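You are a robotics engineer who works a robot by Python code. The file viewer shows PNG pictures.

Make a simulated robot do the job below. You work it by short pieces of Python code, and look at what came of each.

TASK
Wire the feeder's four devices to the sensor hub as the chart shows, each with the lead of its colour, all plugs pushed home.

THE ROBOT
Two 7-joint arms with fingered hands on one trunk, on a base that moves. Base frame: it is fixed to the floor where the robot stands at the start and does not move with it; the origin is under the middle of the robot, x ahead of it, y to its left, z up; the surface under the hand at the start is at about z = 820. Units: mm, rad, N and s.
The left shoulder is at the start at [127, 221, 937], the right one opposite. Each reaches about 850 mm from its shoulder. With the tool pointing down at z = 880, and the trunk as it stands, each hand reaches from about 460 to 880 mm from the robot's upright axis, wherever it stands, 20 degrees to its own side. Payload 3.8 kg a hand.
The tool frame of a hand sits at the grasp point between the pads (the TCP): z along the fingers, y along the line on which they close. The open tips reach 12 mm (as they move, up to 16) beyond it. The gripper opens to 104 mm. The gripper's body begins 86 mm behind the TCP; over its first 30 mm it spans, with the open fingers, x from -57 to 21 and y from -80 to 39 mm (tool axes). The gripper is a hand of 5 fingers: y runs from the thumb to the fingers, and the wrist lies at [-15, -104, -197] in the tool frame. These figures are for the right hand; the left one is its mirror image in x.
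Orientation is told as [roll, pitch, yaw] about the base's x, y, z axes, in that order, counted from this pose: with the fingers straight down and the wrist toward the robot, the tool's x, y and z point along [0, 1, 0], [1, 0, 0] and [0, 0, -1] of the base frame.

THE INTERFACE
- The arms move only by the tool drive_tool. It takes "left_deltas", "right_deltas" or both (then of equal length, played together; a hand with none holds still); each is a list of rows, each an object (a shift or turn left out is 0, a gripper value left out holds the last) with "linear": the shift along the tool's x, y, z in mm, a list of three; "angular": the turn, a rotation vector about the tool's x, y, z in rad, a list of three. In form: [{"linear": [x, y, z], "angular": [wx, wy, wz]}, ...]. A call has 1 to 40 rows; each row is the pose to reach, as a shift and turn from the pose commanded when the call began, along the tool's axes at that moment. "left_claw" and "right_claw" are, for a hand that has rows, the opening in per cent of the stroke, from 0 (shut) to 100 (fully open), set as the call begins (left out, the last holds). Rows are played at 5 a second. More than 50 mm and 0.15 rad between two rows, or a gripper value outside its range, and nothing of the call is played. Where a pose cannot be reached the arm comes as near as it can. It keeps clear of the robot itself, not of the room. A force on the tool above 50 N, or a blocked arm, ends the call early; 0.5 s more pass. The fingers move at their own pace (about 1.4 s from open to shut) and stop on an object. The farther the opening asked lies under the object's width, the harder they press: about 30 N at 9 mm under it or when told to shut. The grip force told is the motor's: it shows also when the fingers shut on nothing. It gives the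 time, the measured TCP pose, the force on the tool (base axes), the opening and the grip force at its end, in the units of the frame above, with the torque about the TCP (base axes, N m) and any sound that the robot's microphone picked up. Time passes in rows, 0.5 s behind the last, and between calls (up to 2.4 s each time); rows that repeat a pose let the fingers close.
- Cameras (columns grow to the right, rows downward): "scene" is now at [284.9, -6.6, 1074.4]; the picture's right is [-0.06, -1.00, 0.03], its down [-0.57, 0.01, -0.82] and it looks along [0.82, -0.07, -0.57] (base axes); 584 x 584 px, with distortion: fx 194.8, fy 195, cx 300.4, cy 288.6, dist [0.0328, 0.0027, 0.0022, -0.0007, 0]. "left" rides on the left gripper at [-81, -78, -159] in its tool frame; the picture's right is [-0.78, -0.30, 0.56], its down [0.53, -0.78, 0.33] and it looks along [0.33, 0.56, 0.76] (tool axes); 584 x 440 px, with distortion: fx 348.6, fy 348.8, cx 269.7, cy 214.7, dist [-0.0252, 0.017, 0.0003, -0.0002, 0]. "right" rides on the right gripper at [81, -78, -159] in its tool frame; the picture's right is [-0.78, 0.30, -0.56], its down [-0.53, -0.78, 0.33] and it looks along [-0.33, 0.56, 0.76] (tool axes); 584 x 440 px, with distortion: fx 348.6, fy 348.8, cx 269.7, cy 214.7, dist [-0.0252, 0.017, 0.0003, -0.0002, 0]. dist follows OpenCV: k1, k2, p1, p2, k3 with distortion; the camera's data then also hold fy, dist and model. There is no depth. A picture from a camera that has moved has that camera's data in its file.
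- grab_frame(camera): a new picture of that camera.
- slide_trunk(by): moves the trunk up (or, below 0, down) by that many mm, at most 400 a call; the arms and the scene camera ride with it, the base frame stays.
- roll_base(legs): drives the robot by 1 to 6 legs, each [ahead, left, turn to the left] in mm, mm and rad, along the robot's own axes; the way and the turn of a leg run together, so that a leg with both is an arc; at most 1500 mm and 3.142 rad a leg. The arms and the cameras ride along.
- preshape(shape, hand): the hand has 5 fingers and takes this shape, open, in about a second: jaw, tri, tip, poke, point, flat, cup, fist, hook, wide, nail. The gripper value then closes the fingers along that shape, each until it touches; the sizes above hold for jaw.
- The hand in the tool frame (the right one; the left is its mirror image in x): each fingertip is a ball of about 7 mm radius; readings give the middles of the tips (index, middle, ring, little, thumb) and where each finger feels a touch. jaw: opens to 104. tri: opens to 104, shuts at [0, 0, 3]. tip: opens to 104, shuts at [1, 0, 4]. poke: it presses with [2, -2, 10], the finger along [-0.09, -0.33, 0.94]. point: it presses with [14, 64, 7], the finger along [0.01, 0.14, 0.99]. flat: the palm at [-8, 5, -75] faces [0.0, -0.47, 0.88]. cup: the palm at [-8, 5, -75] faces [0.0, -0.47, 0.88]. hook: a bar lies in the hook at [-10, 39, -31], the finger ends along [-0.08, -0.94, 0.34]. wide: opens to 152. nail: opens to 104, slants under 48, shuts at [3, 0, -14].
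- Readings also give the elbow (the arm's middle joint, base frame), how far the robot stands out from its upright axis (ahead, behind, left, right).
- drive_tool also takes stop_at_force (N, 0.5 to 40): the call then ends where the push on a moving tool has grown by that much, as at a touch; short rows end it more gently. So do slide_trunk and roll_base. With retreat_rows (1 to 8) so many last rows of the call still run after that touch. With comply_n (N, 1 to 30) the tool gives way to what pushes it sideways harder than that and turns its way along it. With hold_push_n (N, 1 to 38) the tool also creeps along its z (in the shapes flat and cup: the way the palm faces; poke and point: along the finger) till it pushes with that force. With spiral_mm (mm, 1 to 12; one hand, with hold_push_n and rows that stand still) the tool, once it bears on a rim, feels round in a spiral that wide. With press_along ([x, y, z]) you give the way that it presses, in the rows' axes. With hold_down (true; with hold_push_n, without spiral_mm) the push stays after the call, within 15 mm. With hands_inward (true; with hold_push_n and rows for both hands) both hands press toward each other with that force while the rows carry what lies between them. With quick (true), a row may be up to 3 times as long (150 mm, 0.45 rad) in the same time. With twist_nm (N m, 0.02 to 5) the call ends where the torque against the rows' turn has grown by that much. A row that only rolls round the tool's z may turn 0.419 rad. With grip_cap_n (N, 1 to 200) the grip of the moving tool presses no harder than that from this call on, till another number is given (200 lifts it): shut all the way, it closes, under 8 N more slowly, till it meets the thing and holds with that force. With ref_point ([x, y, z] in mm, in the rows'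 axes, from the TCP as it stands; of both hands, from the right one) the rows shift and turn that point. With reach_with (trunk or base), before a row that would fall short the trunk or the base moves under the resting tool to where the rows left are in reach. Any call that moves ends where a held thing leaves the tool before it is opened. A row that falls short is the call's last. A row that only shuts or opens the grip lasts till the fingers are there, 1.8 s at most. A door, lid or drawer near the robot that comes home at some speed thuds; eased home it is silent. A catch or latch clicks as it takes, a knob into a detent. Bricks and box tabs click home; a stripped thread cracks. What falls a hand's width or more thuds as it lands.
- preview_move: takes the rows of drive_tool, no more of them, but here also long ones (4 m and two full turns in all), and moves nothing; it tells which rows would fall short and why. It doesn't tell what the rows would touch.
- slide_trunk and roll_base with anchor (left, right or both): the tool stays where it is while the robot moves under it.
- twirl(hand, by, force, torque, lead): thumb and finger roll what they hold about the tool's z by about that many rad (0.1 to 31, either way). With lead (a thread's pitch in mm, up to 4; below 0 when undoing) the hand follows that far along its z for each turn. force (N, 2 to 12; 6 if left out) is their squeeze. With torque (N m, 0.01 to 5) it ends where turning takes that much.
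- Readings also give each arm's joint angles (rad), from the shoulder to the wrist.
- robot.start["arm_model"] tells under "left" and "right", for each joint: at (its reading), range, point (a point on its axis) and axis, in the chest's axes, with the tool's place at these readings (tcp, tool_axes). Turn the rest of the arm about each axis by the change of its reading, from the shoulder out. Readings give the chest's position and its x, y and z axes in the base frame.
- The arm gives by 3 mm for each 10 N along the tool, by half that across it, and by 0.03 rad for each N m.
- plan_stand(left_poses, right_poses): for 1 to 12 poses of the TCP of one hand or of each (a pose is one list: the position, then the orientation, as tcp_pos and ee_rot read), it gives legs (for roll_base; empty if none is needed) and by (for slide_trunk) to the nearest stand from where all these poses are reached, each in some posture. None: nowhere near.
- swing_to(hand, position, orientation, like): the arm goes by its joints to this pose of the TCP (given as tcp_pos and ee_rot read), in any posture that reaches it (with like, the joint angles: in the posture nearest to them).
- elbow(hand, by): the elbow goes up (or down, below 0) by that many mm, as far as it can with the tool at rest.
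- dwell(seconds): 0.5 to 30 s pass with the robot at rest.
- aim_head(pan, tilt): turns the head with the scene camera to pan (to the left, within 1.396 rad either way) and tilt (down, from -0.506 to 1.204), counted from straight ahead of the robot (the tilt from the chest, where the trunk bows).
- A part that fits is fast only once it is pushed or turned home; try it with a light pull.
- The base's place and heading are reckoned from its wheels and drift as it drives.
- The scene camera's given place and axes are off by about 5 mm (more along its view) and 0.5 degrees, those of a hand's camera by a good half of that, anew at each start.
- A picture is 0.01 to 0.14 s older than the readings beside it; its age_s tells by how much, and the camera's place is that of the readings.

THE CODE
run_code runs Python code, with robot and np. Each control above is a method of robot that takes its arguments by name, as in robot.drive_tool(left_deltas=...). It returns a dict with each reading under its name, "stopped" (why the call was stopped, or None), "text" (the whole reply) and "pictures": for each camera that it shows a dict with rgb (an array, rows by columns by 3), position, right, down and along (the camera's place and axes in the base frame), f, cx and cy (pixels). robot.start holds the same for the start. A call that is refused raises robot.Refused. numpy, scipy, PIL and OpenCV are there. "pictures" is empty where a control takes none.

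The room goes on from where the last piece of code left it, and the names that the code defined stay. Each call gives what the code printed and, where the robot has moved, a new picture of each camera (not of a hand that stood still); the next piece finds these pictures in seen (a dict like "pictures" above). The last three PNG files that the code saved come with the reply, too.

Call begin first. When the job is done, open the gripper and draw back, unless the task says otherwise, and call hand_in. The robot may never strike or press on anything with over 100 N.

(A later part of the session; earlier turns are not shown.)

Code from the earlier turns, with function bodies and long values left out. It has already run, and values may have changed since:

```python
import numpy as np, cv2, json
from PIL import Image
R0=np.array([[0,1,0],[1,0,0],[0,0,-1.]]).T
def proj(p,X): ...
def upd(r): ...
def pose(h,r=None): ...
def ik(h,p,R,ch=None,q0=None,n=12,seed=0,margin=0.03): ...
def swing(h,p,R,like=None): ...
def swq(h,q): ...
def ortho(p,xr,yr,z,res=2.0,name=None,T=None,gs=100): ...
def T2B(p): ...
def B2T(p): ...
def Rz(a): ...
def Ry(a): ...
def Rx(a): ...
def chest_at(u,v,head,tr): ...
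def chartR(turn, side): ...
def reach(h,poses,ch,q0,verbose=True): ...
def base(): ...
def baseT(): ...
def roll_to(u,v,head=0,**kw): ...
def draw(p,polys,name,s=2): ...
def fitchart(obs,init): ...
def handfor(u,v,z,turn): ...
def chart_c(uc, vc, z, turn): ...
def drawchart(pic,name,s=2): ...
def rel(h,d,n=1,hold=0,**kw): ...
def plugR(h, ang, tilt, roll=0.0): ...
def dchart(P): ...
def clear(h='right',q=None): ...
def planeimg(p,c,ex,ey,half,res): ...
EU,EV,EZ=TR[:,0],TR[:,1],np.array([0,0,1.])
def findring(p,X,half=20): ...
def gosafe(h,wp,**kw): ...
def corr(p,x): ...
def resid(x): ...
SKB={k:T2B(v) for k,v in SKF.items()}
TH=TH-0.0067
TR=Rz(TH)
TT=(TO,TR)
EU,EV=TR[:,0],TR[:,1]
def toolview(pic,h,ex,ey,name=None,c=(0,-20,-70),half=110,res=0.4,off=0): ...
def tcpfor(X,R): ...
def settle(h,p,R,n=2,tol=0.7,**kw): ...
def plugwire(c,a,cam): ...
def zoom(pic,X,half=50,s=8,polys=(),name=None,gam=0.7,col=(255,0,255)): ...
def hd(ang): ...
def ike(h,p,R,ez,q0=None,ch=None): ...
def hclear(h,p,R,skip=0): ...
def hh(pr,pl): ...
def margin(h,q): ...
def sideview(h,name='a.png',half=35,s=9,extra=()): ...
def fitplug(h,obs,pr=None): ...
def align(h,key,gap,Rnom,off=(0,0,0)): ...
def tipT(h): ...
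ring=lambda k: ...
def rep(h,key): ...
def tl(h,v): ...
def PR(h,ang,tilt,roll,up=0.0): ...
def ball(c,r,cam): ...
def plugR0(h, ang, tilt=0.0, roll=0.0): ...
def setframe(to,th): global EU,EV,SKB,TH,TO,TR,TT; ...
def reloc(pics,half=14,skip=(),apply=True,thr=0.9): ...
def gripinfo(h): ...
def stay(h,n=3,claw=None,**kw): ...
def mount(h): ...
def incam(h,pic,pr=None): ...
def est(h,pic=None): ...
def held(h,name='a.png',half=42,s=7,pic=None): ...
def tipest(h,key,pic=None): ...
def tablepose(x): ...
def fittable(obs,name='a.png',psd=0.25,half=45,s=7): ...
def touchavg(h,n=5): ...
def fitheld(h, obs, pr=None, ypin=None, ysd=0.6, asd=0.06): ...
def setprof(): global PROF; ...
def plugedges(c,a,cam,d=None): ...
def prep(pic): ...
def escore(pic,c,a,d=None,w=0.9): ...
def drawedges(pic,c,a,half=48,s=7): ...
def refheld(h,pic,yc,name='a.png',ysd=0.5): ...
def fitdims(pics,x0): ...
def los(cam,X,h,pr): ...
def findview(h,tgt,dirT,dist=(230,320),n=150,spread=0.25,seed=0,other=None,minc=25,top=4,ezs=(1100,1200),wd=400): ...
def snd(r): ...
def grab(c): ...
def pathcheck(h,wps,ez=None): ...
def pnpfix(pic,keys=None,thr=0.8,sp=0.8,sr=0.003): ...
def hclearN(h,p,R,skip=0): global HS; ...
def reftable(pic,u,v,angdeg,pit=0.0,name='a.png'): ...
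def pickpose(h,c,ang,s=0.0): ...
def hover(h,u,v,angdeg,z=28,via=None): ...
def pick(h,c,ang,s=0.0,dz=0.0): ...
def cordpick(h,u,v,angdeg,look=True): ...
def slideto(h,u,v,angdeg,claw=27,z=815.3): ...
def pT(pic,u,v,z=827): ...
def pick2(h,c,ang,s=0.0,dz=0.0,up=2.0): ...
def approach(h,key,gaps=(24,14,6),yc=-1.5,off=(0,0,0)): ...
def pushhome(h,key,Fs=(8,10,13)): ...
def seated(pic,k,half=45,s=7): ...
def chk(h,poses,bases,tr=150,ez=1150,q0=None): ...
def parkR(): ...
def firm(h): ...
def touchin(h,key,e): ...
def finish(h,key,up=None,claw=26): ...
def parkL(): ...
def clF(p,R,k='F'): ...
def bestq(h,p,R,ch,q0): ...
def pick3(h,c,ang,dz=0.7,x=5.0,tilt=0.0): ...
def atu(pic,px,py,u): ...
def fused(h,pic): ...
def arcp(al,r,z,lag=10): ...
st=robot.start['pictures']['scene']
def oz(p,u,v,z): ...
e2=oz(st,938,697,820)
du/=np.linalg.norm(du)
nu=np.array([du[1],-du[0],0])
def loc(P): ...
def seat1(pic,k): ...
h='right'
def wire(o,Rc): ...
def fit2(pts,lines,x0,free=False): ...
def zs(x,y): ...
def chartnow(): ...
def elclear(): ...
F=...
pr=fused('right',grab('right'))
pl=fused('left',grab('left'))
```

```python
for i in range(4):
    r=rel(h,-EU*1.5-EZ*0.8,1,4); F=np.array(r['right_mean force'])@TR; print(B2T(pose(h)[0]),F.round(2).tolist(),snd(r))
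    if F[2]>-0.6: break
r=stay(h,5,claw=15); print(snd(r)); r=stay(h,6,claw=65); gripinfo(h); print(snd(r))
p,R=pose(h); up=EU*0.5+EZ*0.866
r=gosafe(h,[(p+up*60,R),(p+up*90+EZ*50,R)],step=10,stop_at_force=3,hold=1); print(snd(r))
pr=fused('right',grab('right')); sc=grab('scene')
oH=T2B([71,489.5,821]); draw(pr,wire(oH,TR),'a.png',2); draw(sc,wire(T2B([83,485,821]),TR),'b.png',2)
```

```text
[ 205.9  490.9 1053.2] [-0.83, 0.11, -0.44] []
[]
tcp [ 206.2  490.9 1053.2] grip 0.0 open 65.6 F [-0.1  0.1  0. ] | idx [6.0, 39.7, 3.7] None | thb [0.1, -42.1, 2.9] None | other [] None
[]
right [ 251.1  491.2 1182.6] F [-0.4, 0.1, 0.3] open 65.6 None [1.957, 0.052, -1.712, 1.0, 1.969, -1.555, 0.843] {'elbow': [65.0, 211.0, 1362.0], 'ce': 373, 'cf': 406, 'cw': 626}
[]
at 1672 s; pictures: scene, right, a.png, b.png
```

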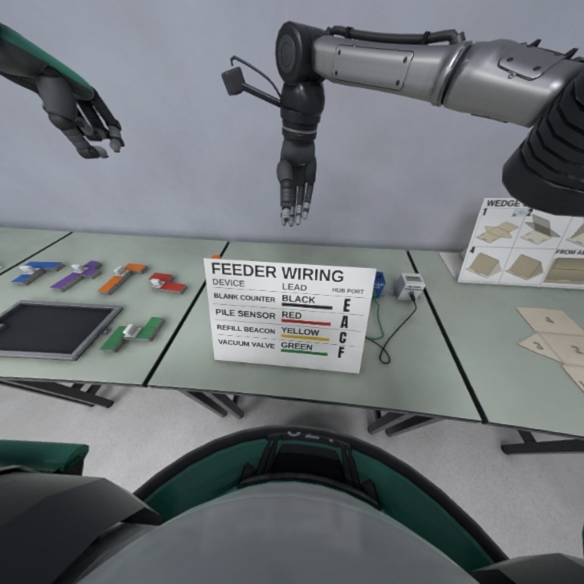

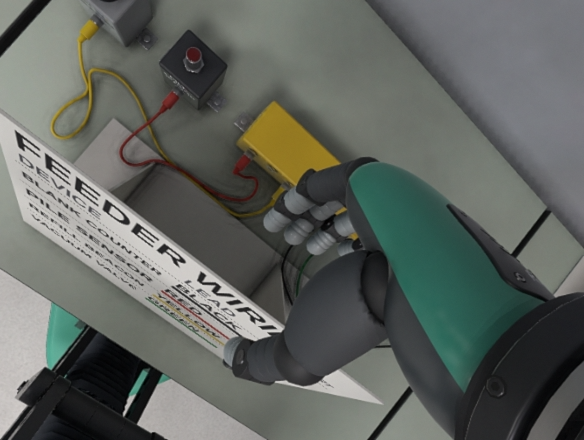

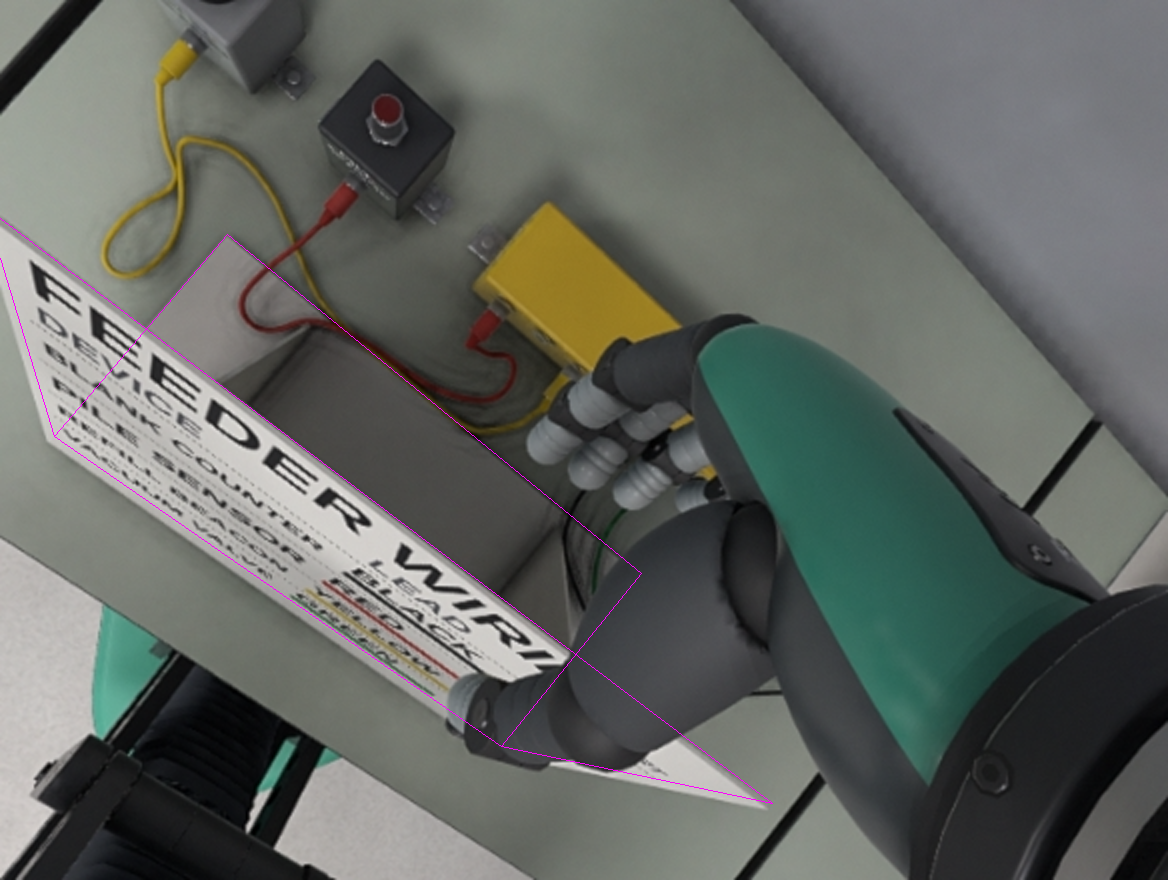

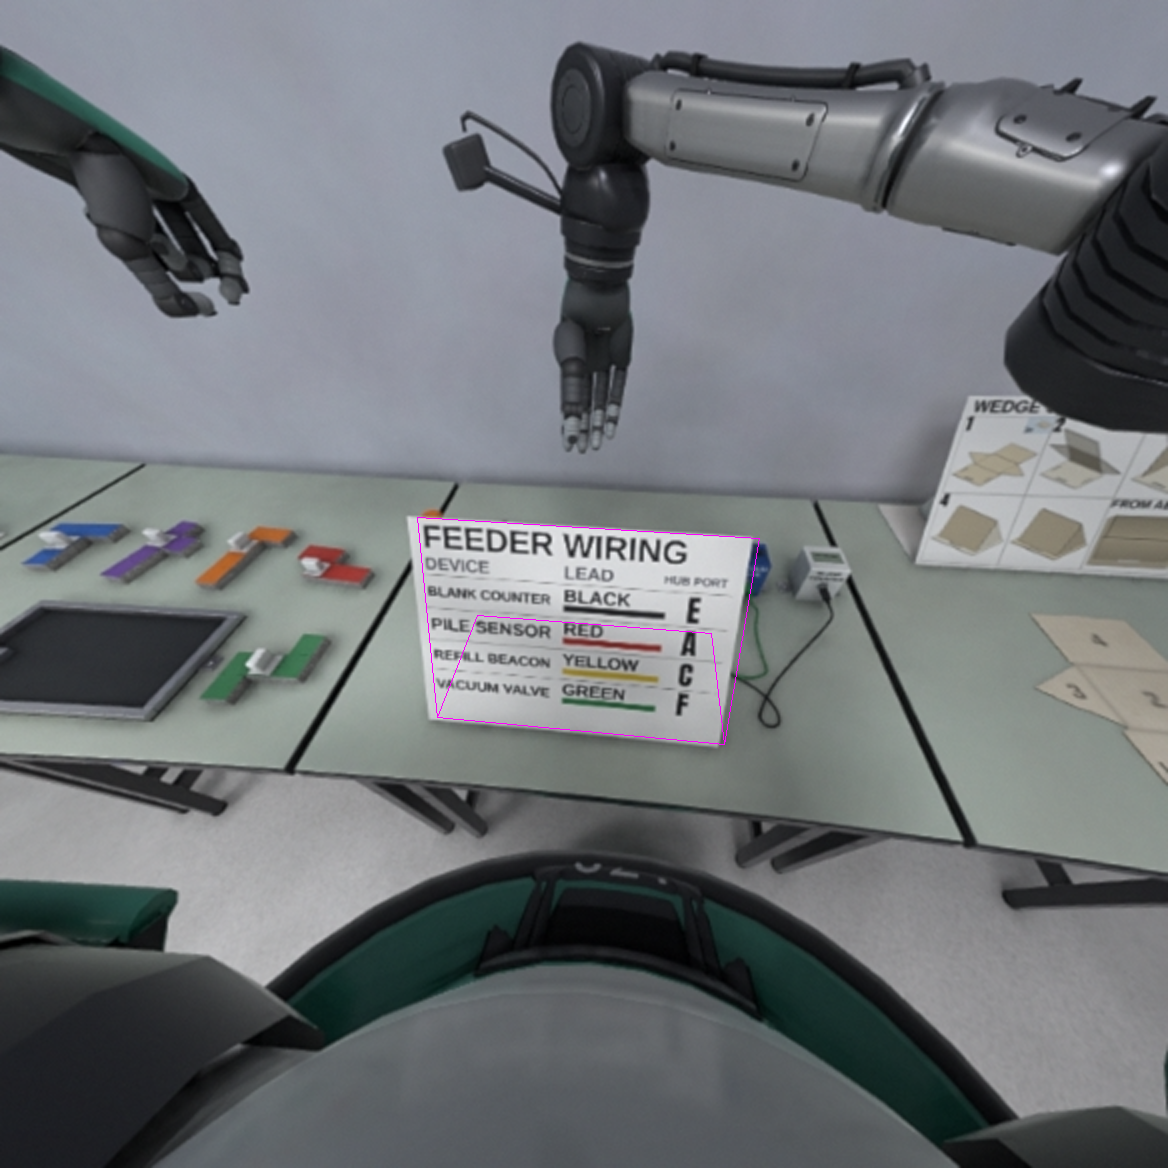

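```python
p,R=pose(h)
Rl_=Rz(TH+0.15)@Ry(0.1)@R0
r=gosafe(h,[(T2B([235,250,1190]),Rl_),(T2B([220,150,1150]),Rl_)],step=28,hold=2)
pa_=fused('right',grab('right')); Image.fromarray(pa_['rgb']).resize((1168,880),Image.BICUBIC).save('b.png')
r=gosafe(h,[(T2B([225,30,1100]),Rl_),(T2B([225,-10,985]),Rl_)],step=22,hold=2,stop_at_force=None) if False else gosafe(h,[(T2B([225,30,1100]),Rl_),(T2B([225,-10,985]),Rl_)],step=22,hold=2)
pb_=fused('right',grab('right'))
ims=[]
for pic,k in [(pa_,'E'),(pa_,'F'),(pa_,'vac'),(pb_,'vac'),(pb_,'cnt')]:
    uv=proj(pic,SKB[k]); print(k,uv)
    if 35<uv[0]<550 and 35<uv[1]<405: ims.append(np.vstack([zoom(pic,SKB[k]-EU*11.5,32,5),seat1(pic,k)]))
Image.fromarray(np.hstack(ims)).save('a.png')
```

```text
right [ 222.3  149.9 1151.9] F [-0.1, 0.2, 0.8] open 65.6 None [2.094, 1.3, -1.836, 2.056, 1.464, -1.246, 0.634] {'elbow': [-115.0, -76.0, 1313.0], 'ce': 195, 'cf': 227, 'cw': 330}
right [226.5  -8.7 983.7] F [0.2, 0.2, -0.1] open 65.6 None [1.752, 1.531, -1.95, 1.796, 1.442, -0.794, 0.152] {'elbow': [-172.0, -93.0, 1265.0], 'ce': 188, 'cf': 104, 'cw': 96}
E [ 66.1 114.4]
F [ 90.1 134.5]
vac [169.1 200.5]
vac [81.9 30.5]
cnt [194.4 135.2]
at 1678 s; pictures: scene, right, b.png, a.png
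```

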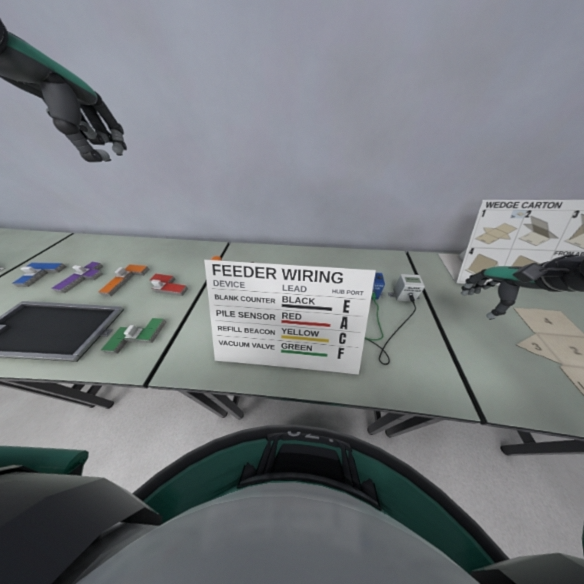

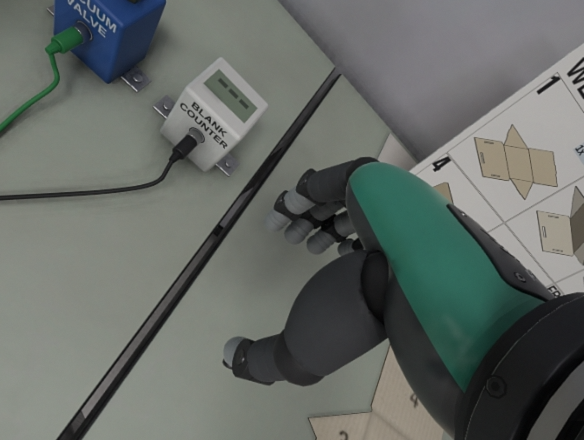

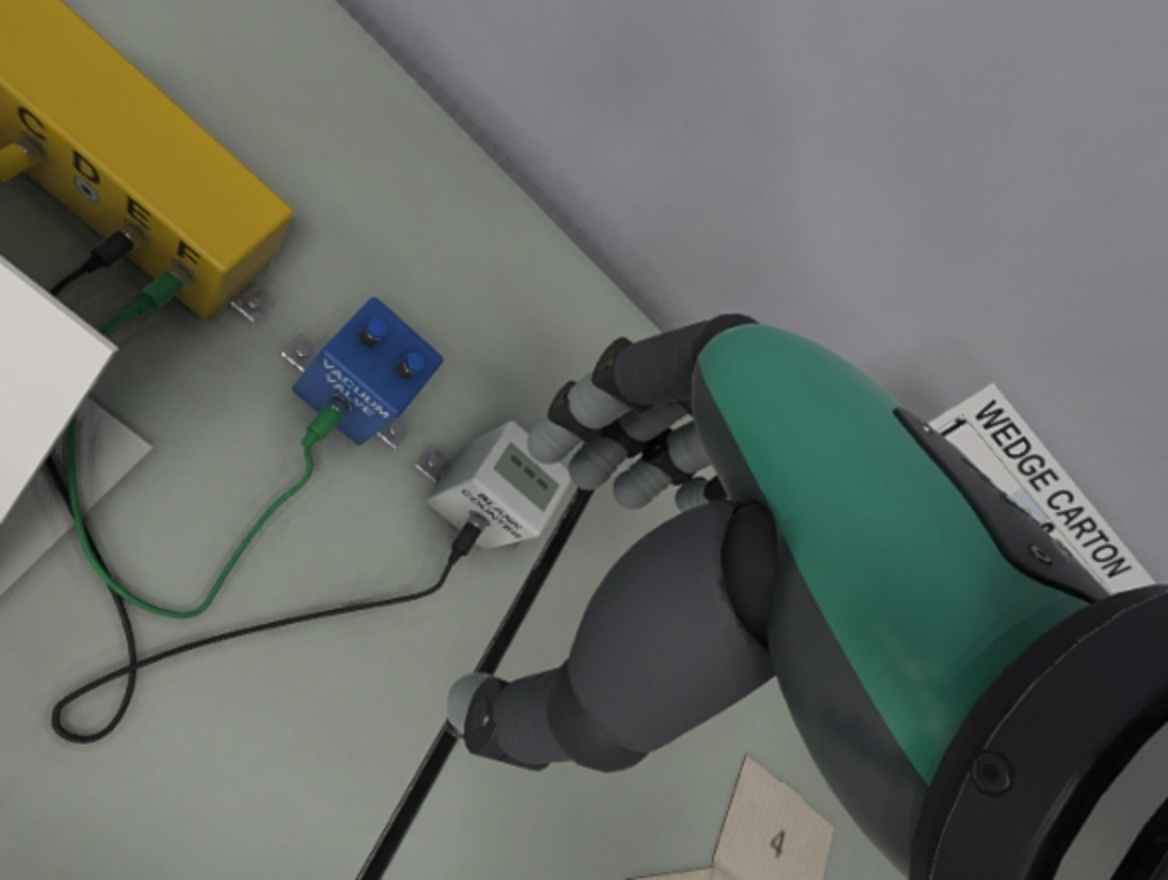

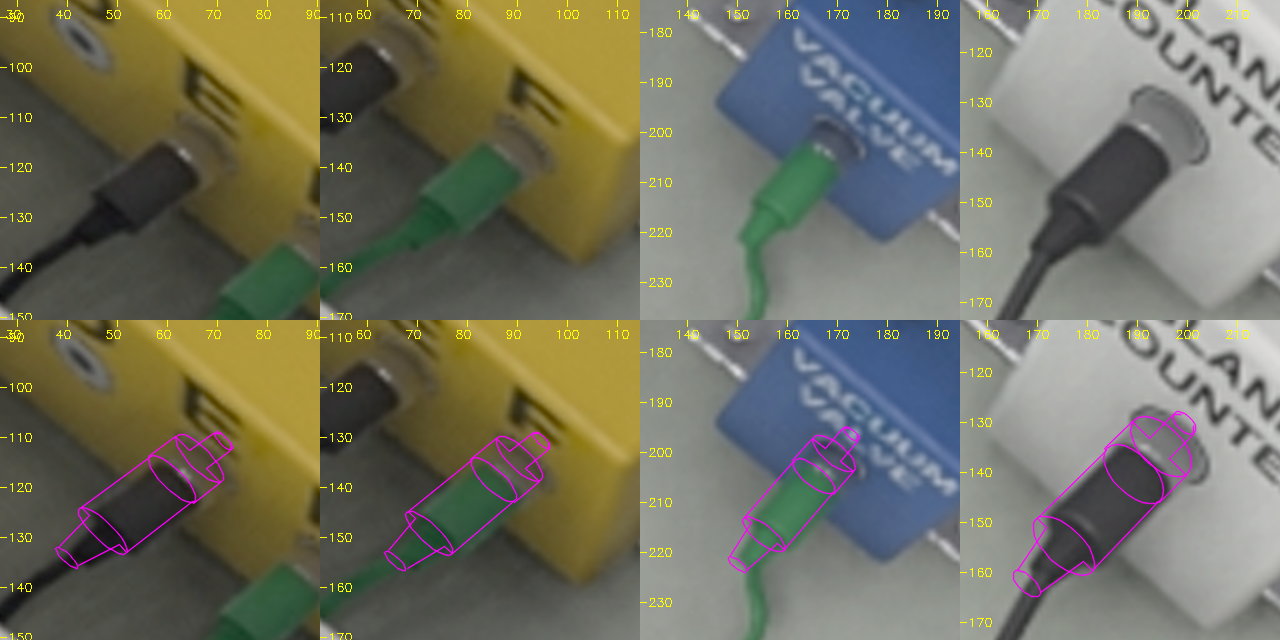

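```python
p,R=pose('right')
r=gosafe('right',[(T2B([200,20,1180]),R)],step=28,claw=100)
stay('left',8,claw=100)
r=upd(robot.roll_base(legs=[[-300,0,0]])); print(r['stopped'],snd(r))
upd(robot.aim_head(pan=0,tilt=0.5)); r=upd(robot.dwell(seconds=2)); print(snd(r),B2T(pose('right')[0]),B2T(pose('left')[0]),r['left_opening'],r['right_opening'])
sc=grab('scene')
# start picture in its own table frame
To=(np.array([e2[0],e2[1],0])+nu*0,np.array([nu,du,[0,0,1]]).T)
a=ortho(st,(-30,600),(-650,900),821,1.5,None,T=To); b=ortho(sc,(-30,600),(-650,900),821,1.5,None,T=TT)
Image.fromarray(np.vstack([a,b])).save('a.png')
Image.fromarray(sc['rgb']).resize((1168,1168),Image.BICUBIC).save('b.png')
```

```text
right [ 200.8   19.4 1179.3] F [-0.6, -0.3, 0.2] open 98.1 None [1.95, 1.557, -1.578, 1.915, 1.574, -1.347, 0.211] {'elbow': [-181.0, -94.0, 1281.0], 'ce': 206, 'cf': 219, 'cw': 279}
None []
[] [ -94.9   22.7 1178.9] [ -55.3  798.5 1282.3] 101.4 98.1
at 1689 s; pictures: scene, right, left, a.png, b.png
```

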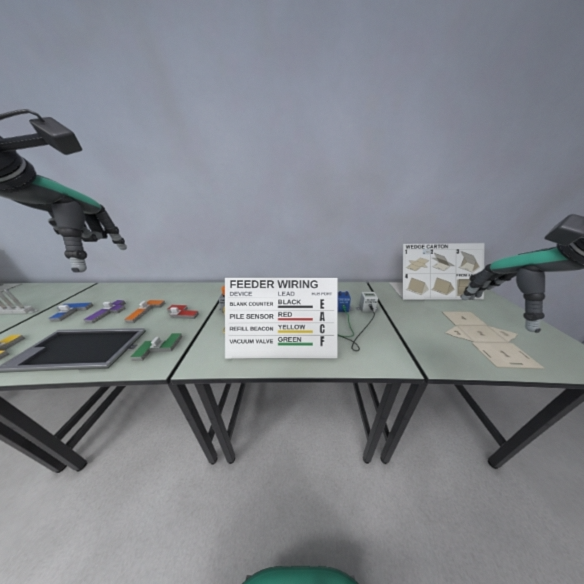

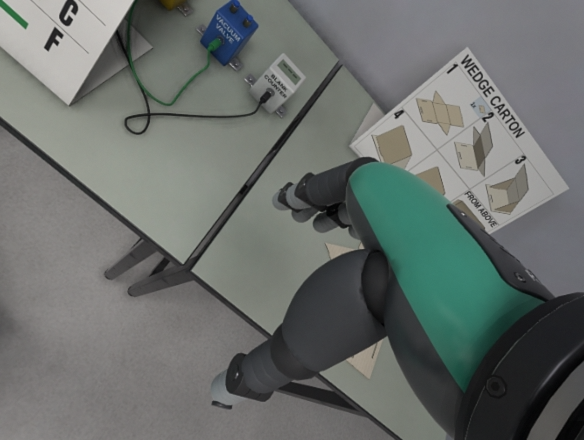

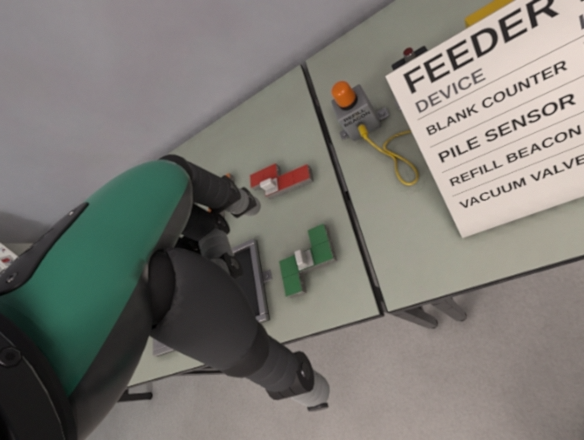

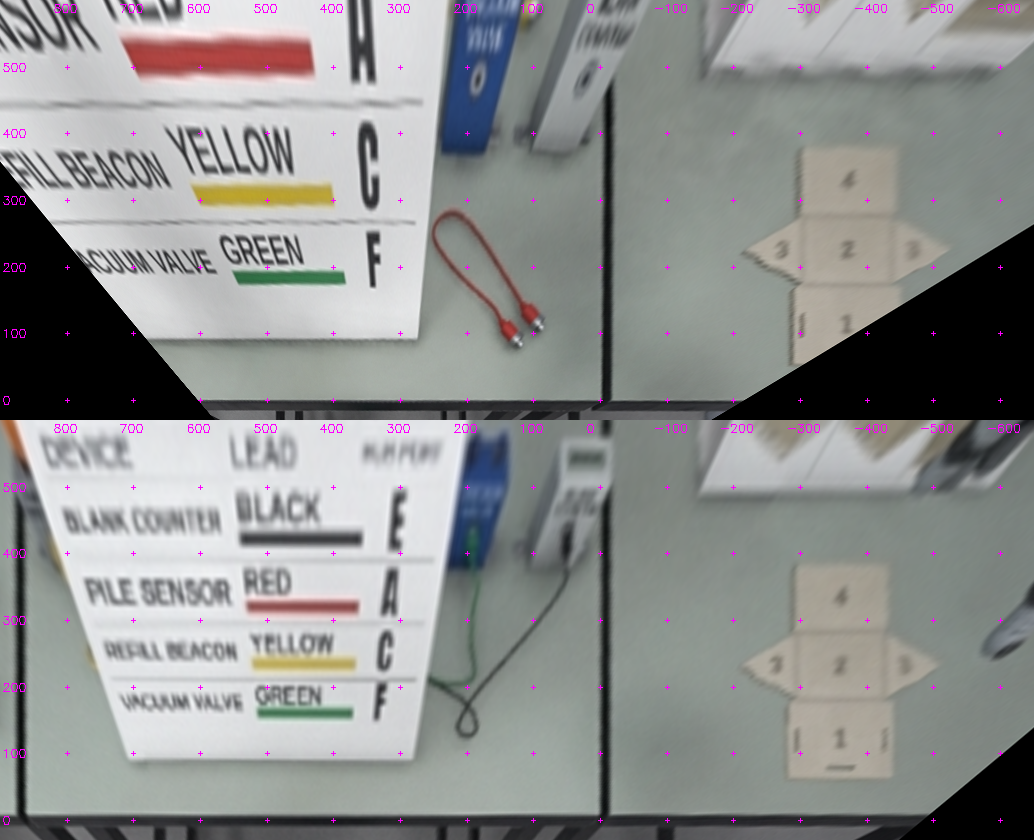

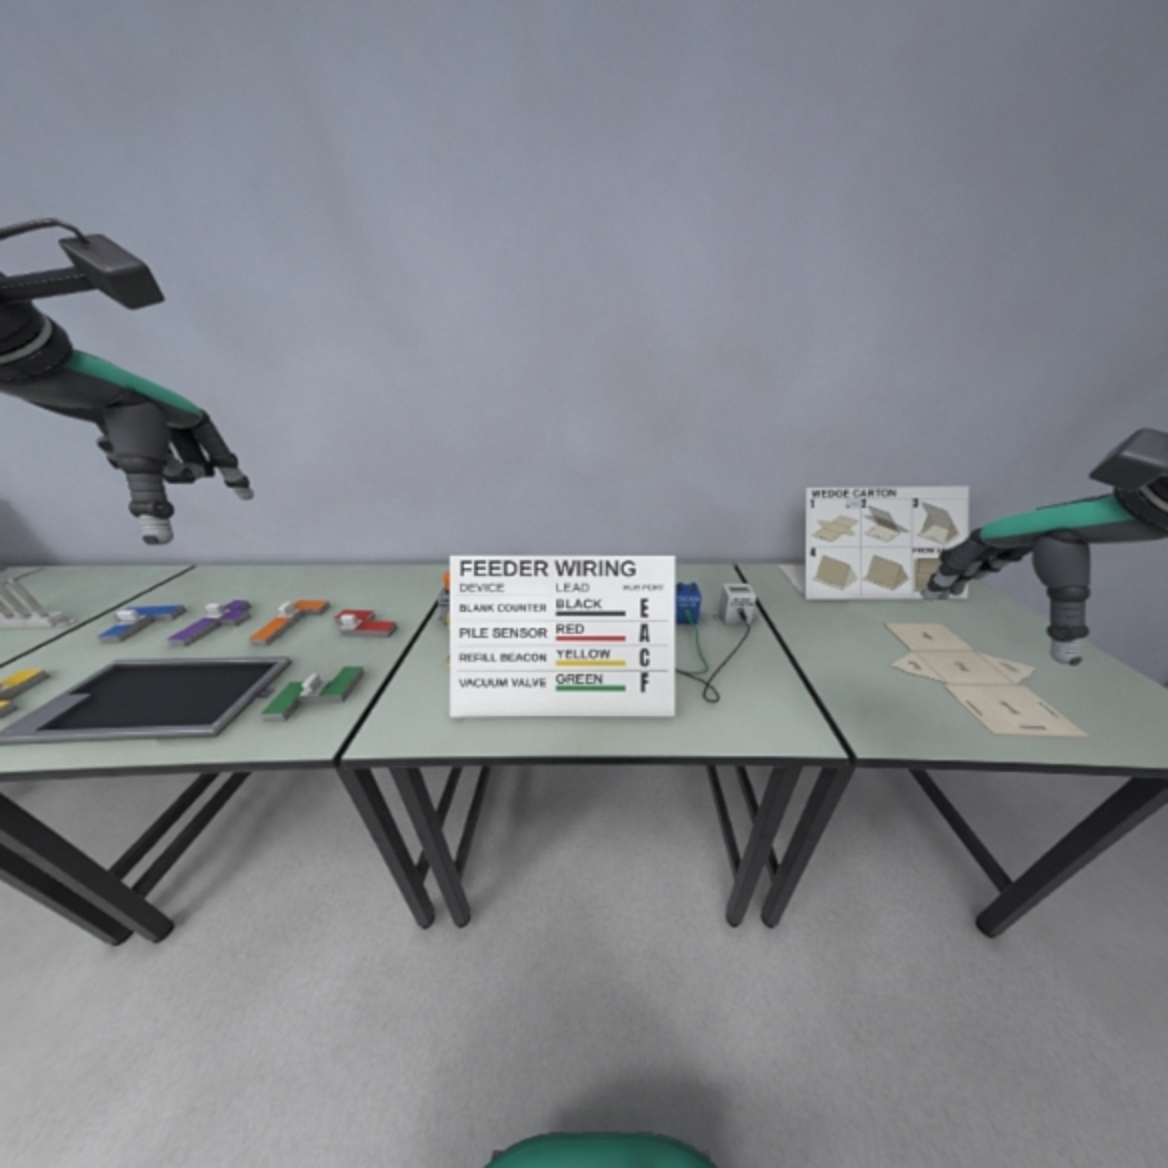

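Request:
hand_in()

```text
Handed in.
```

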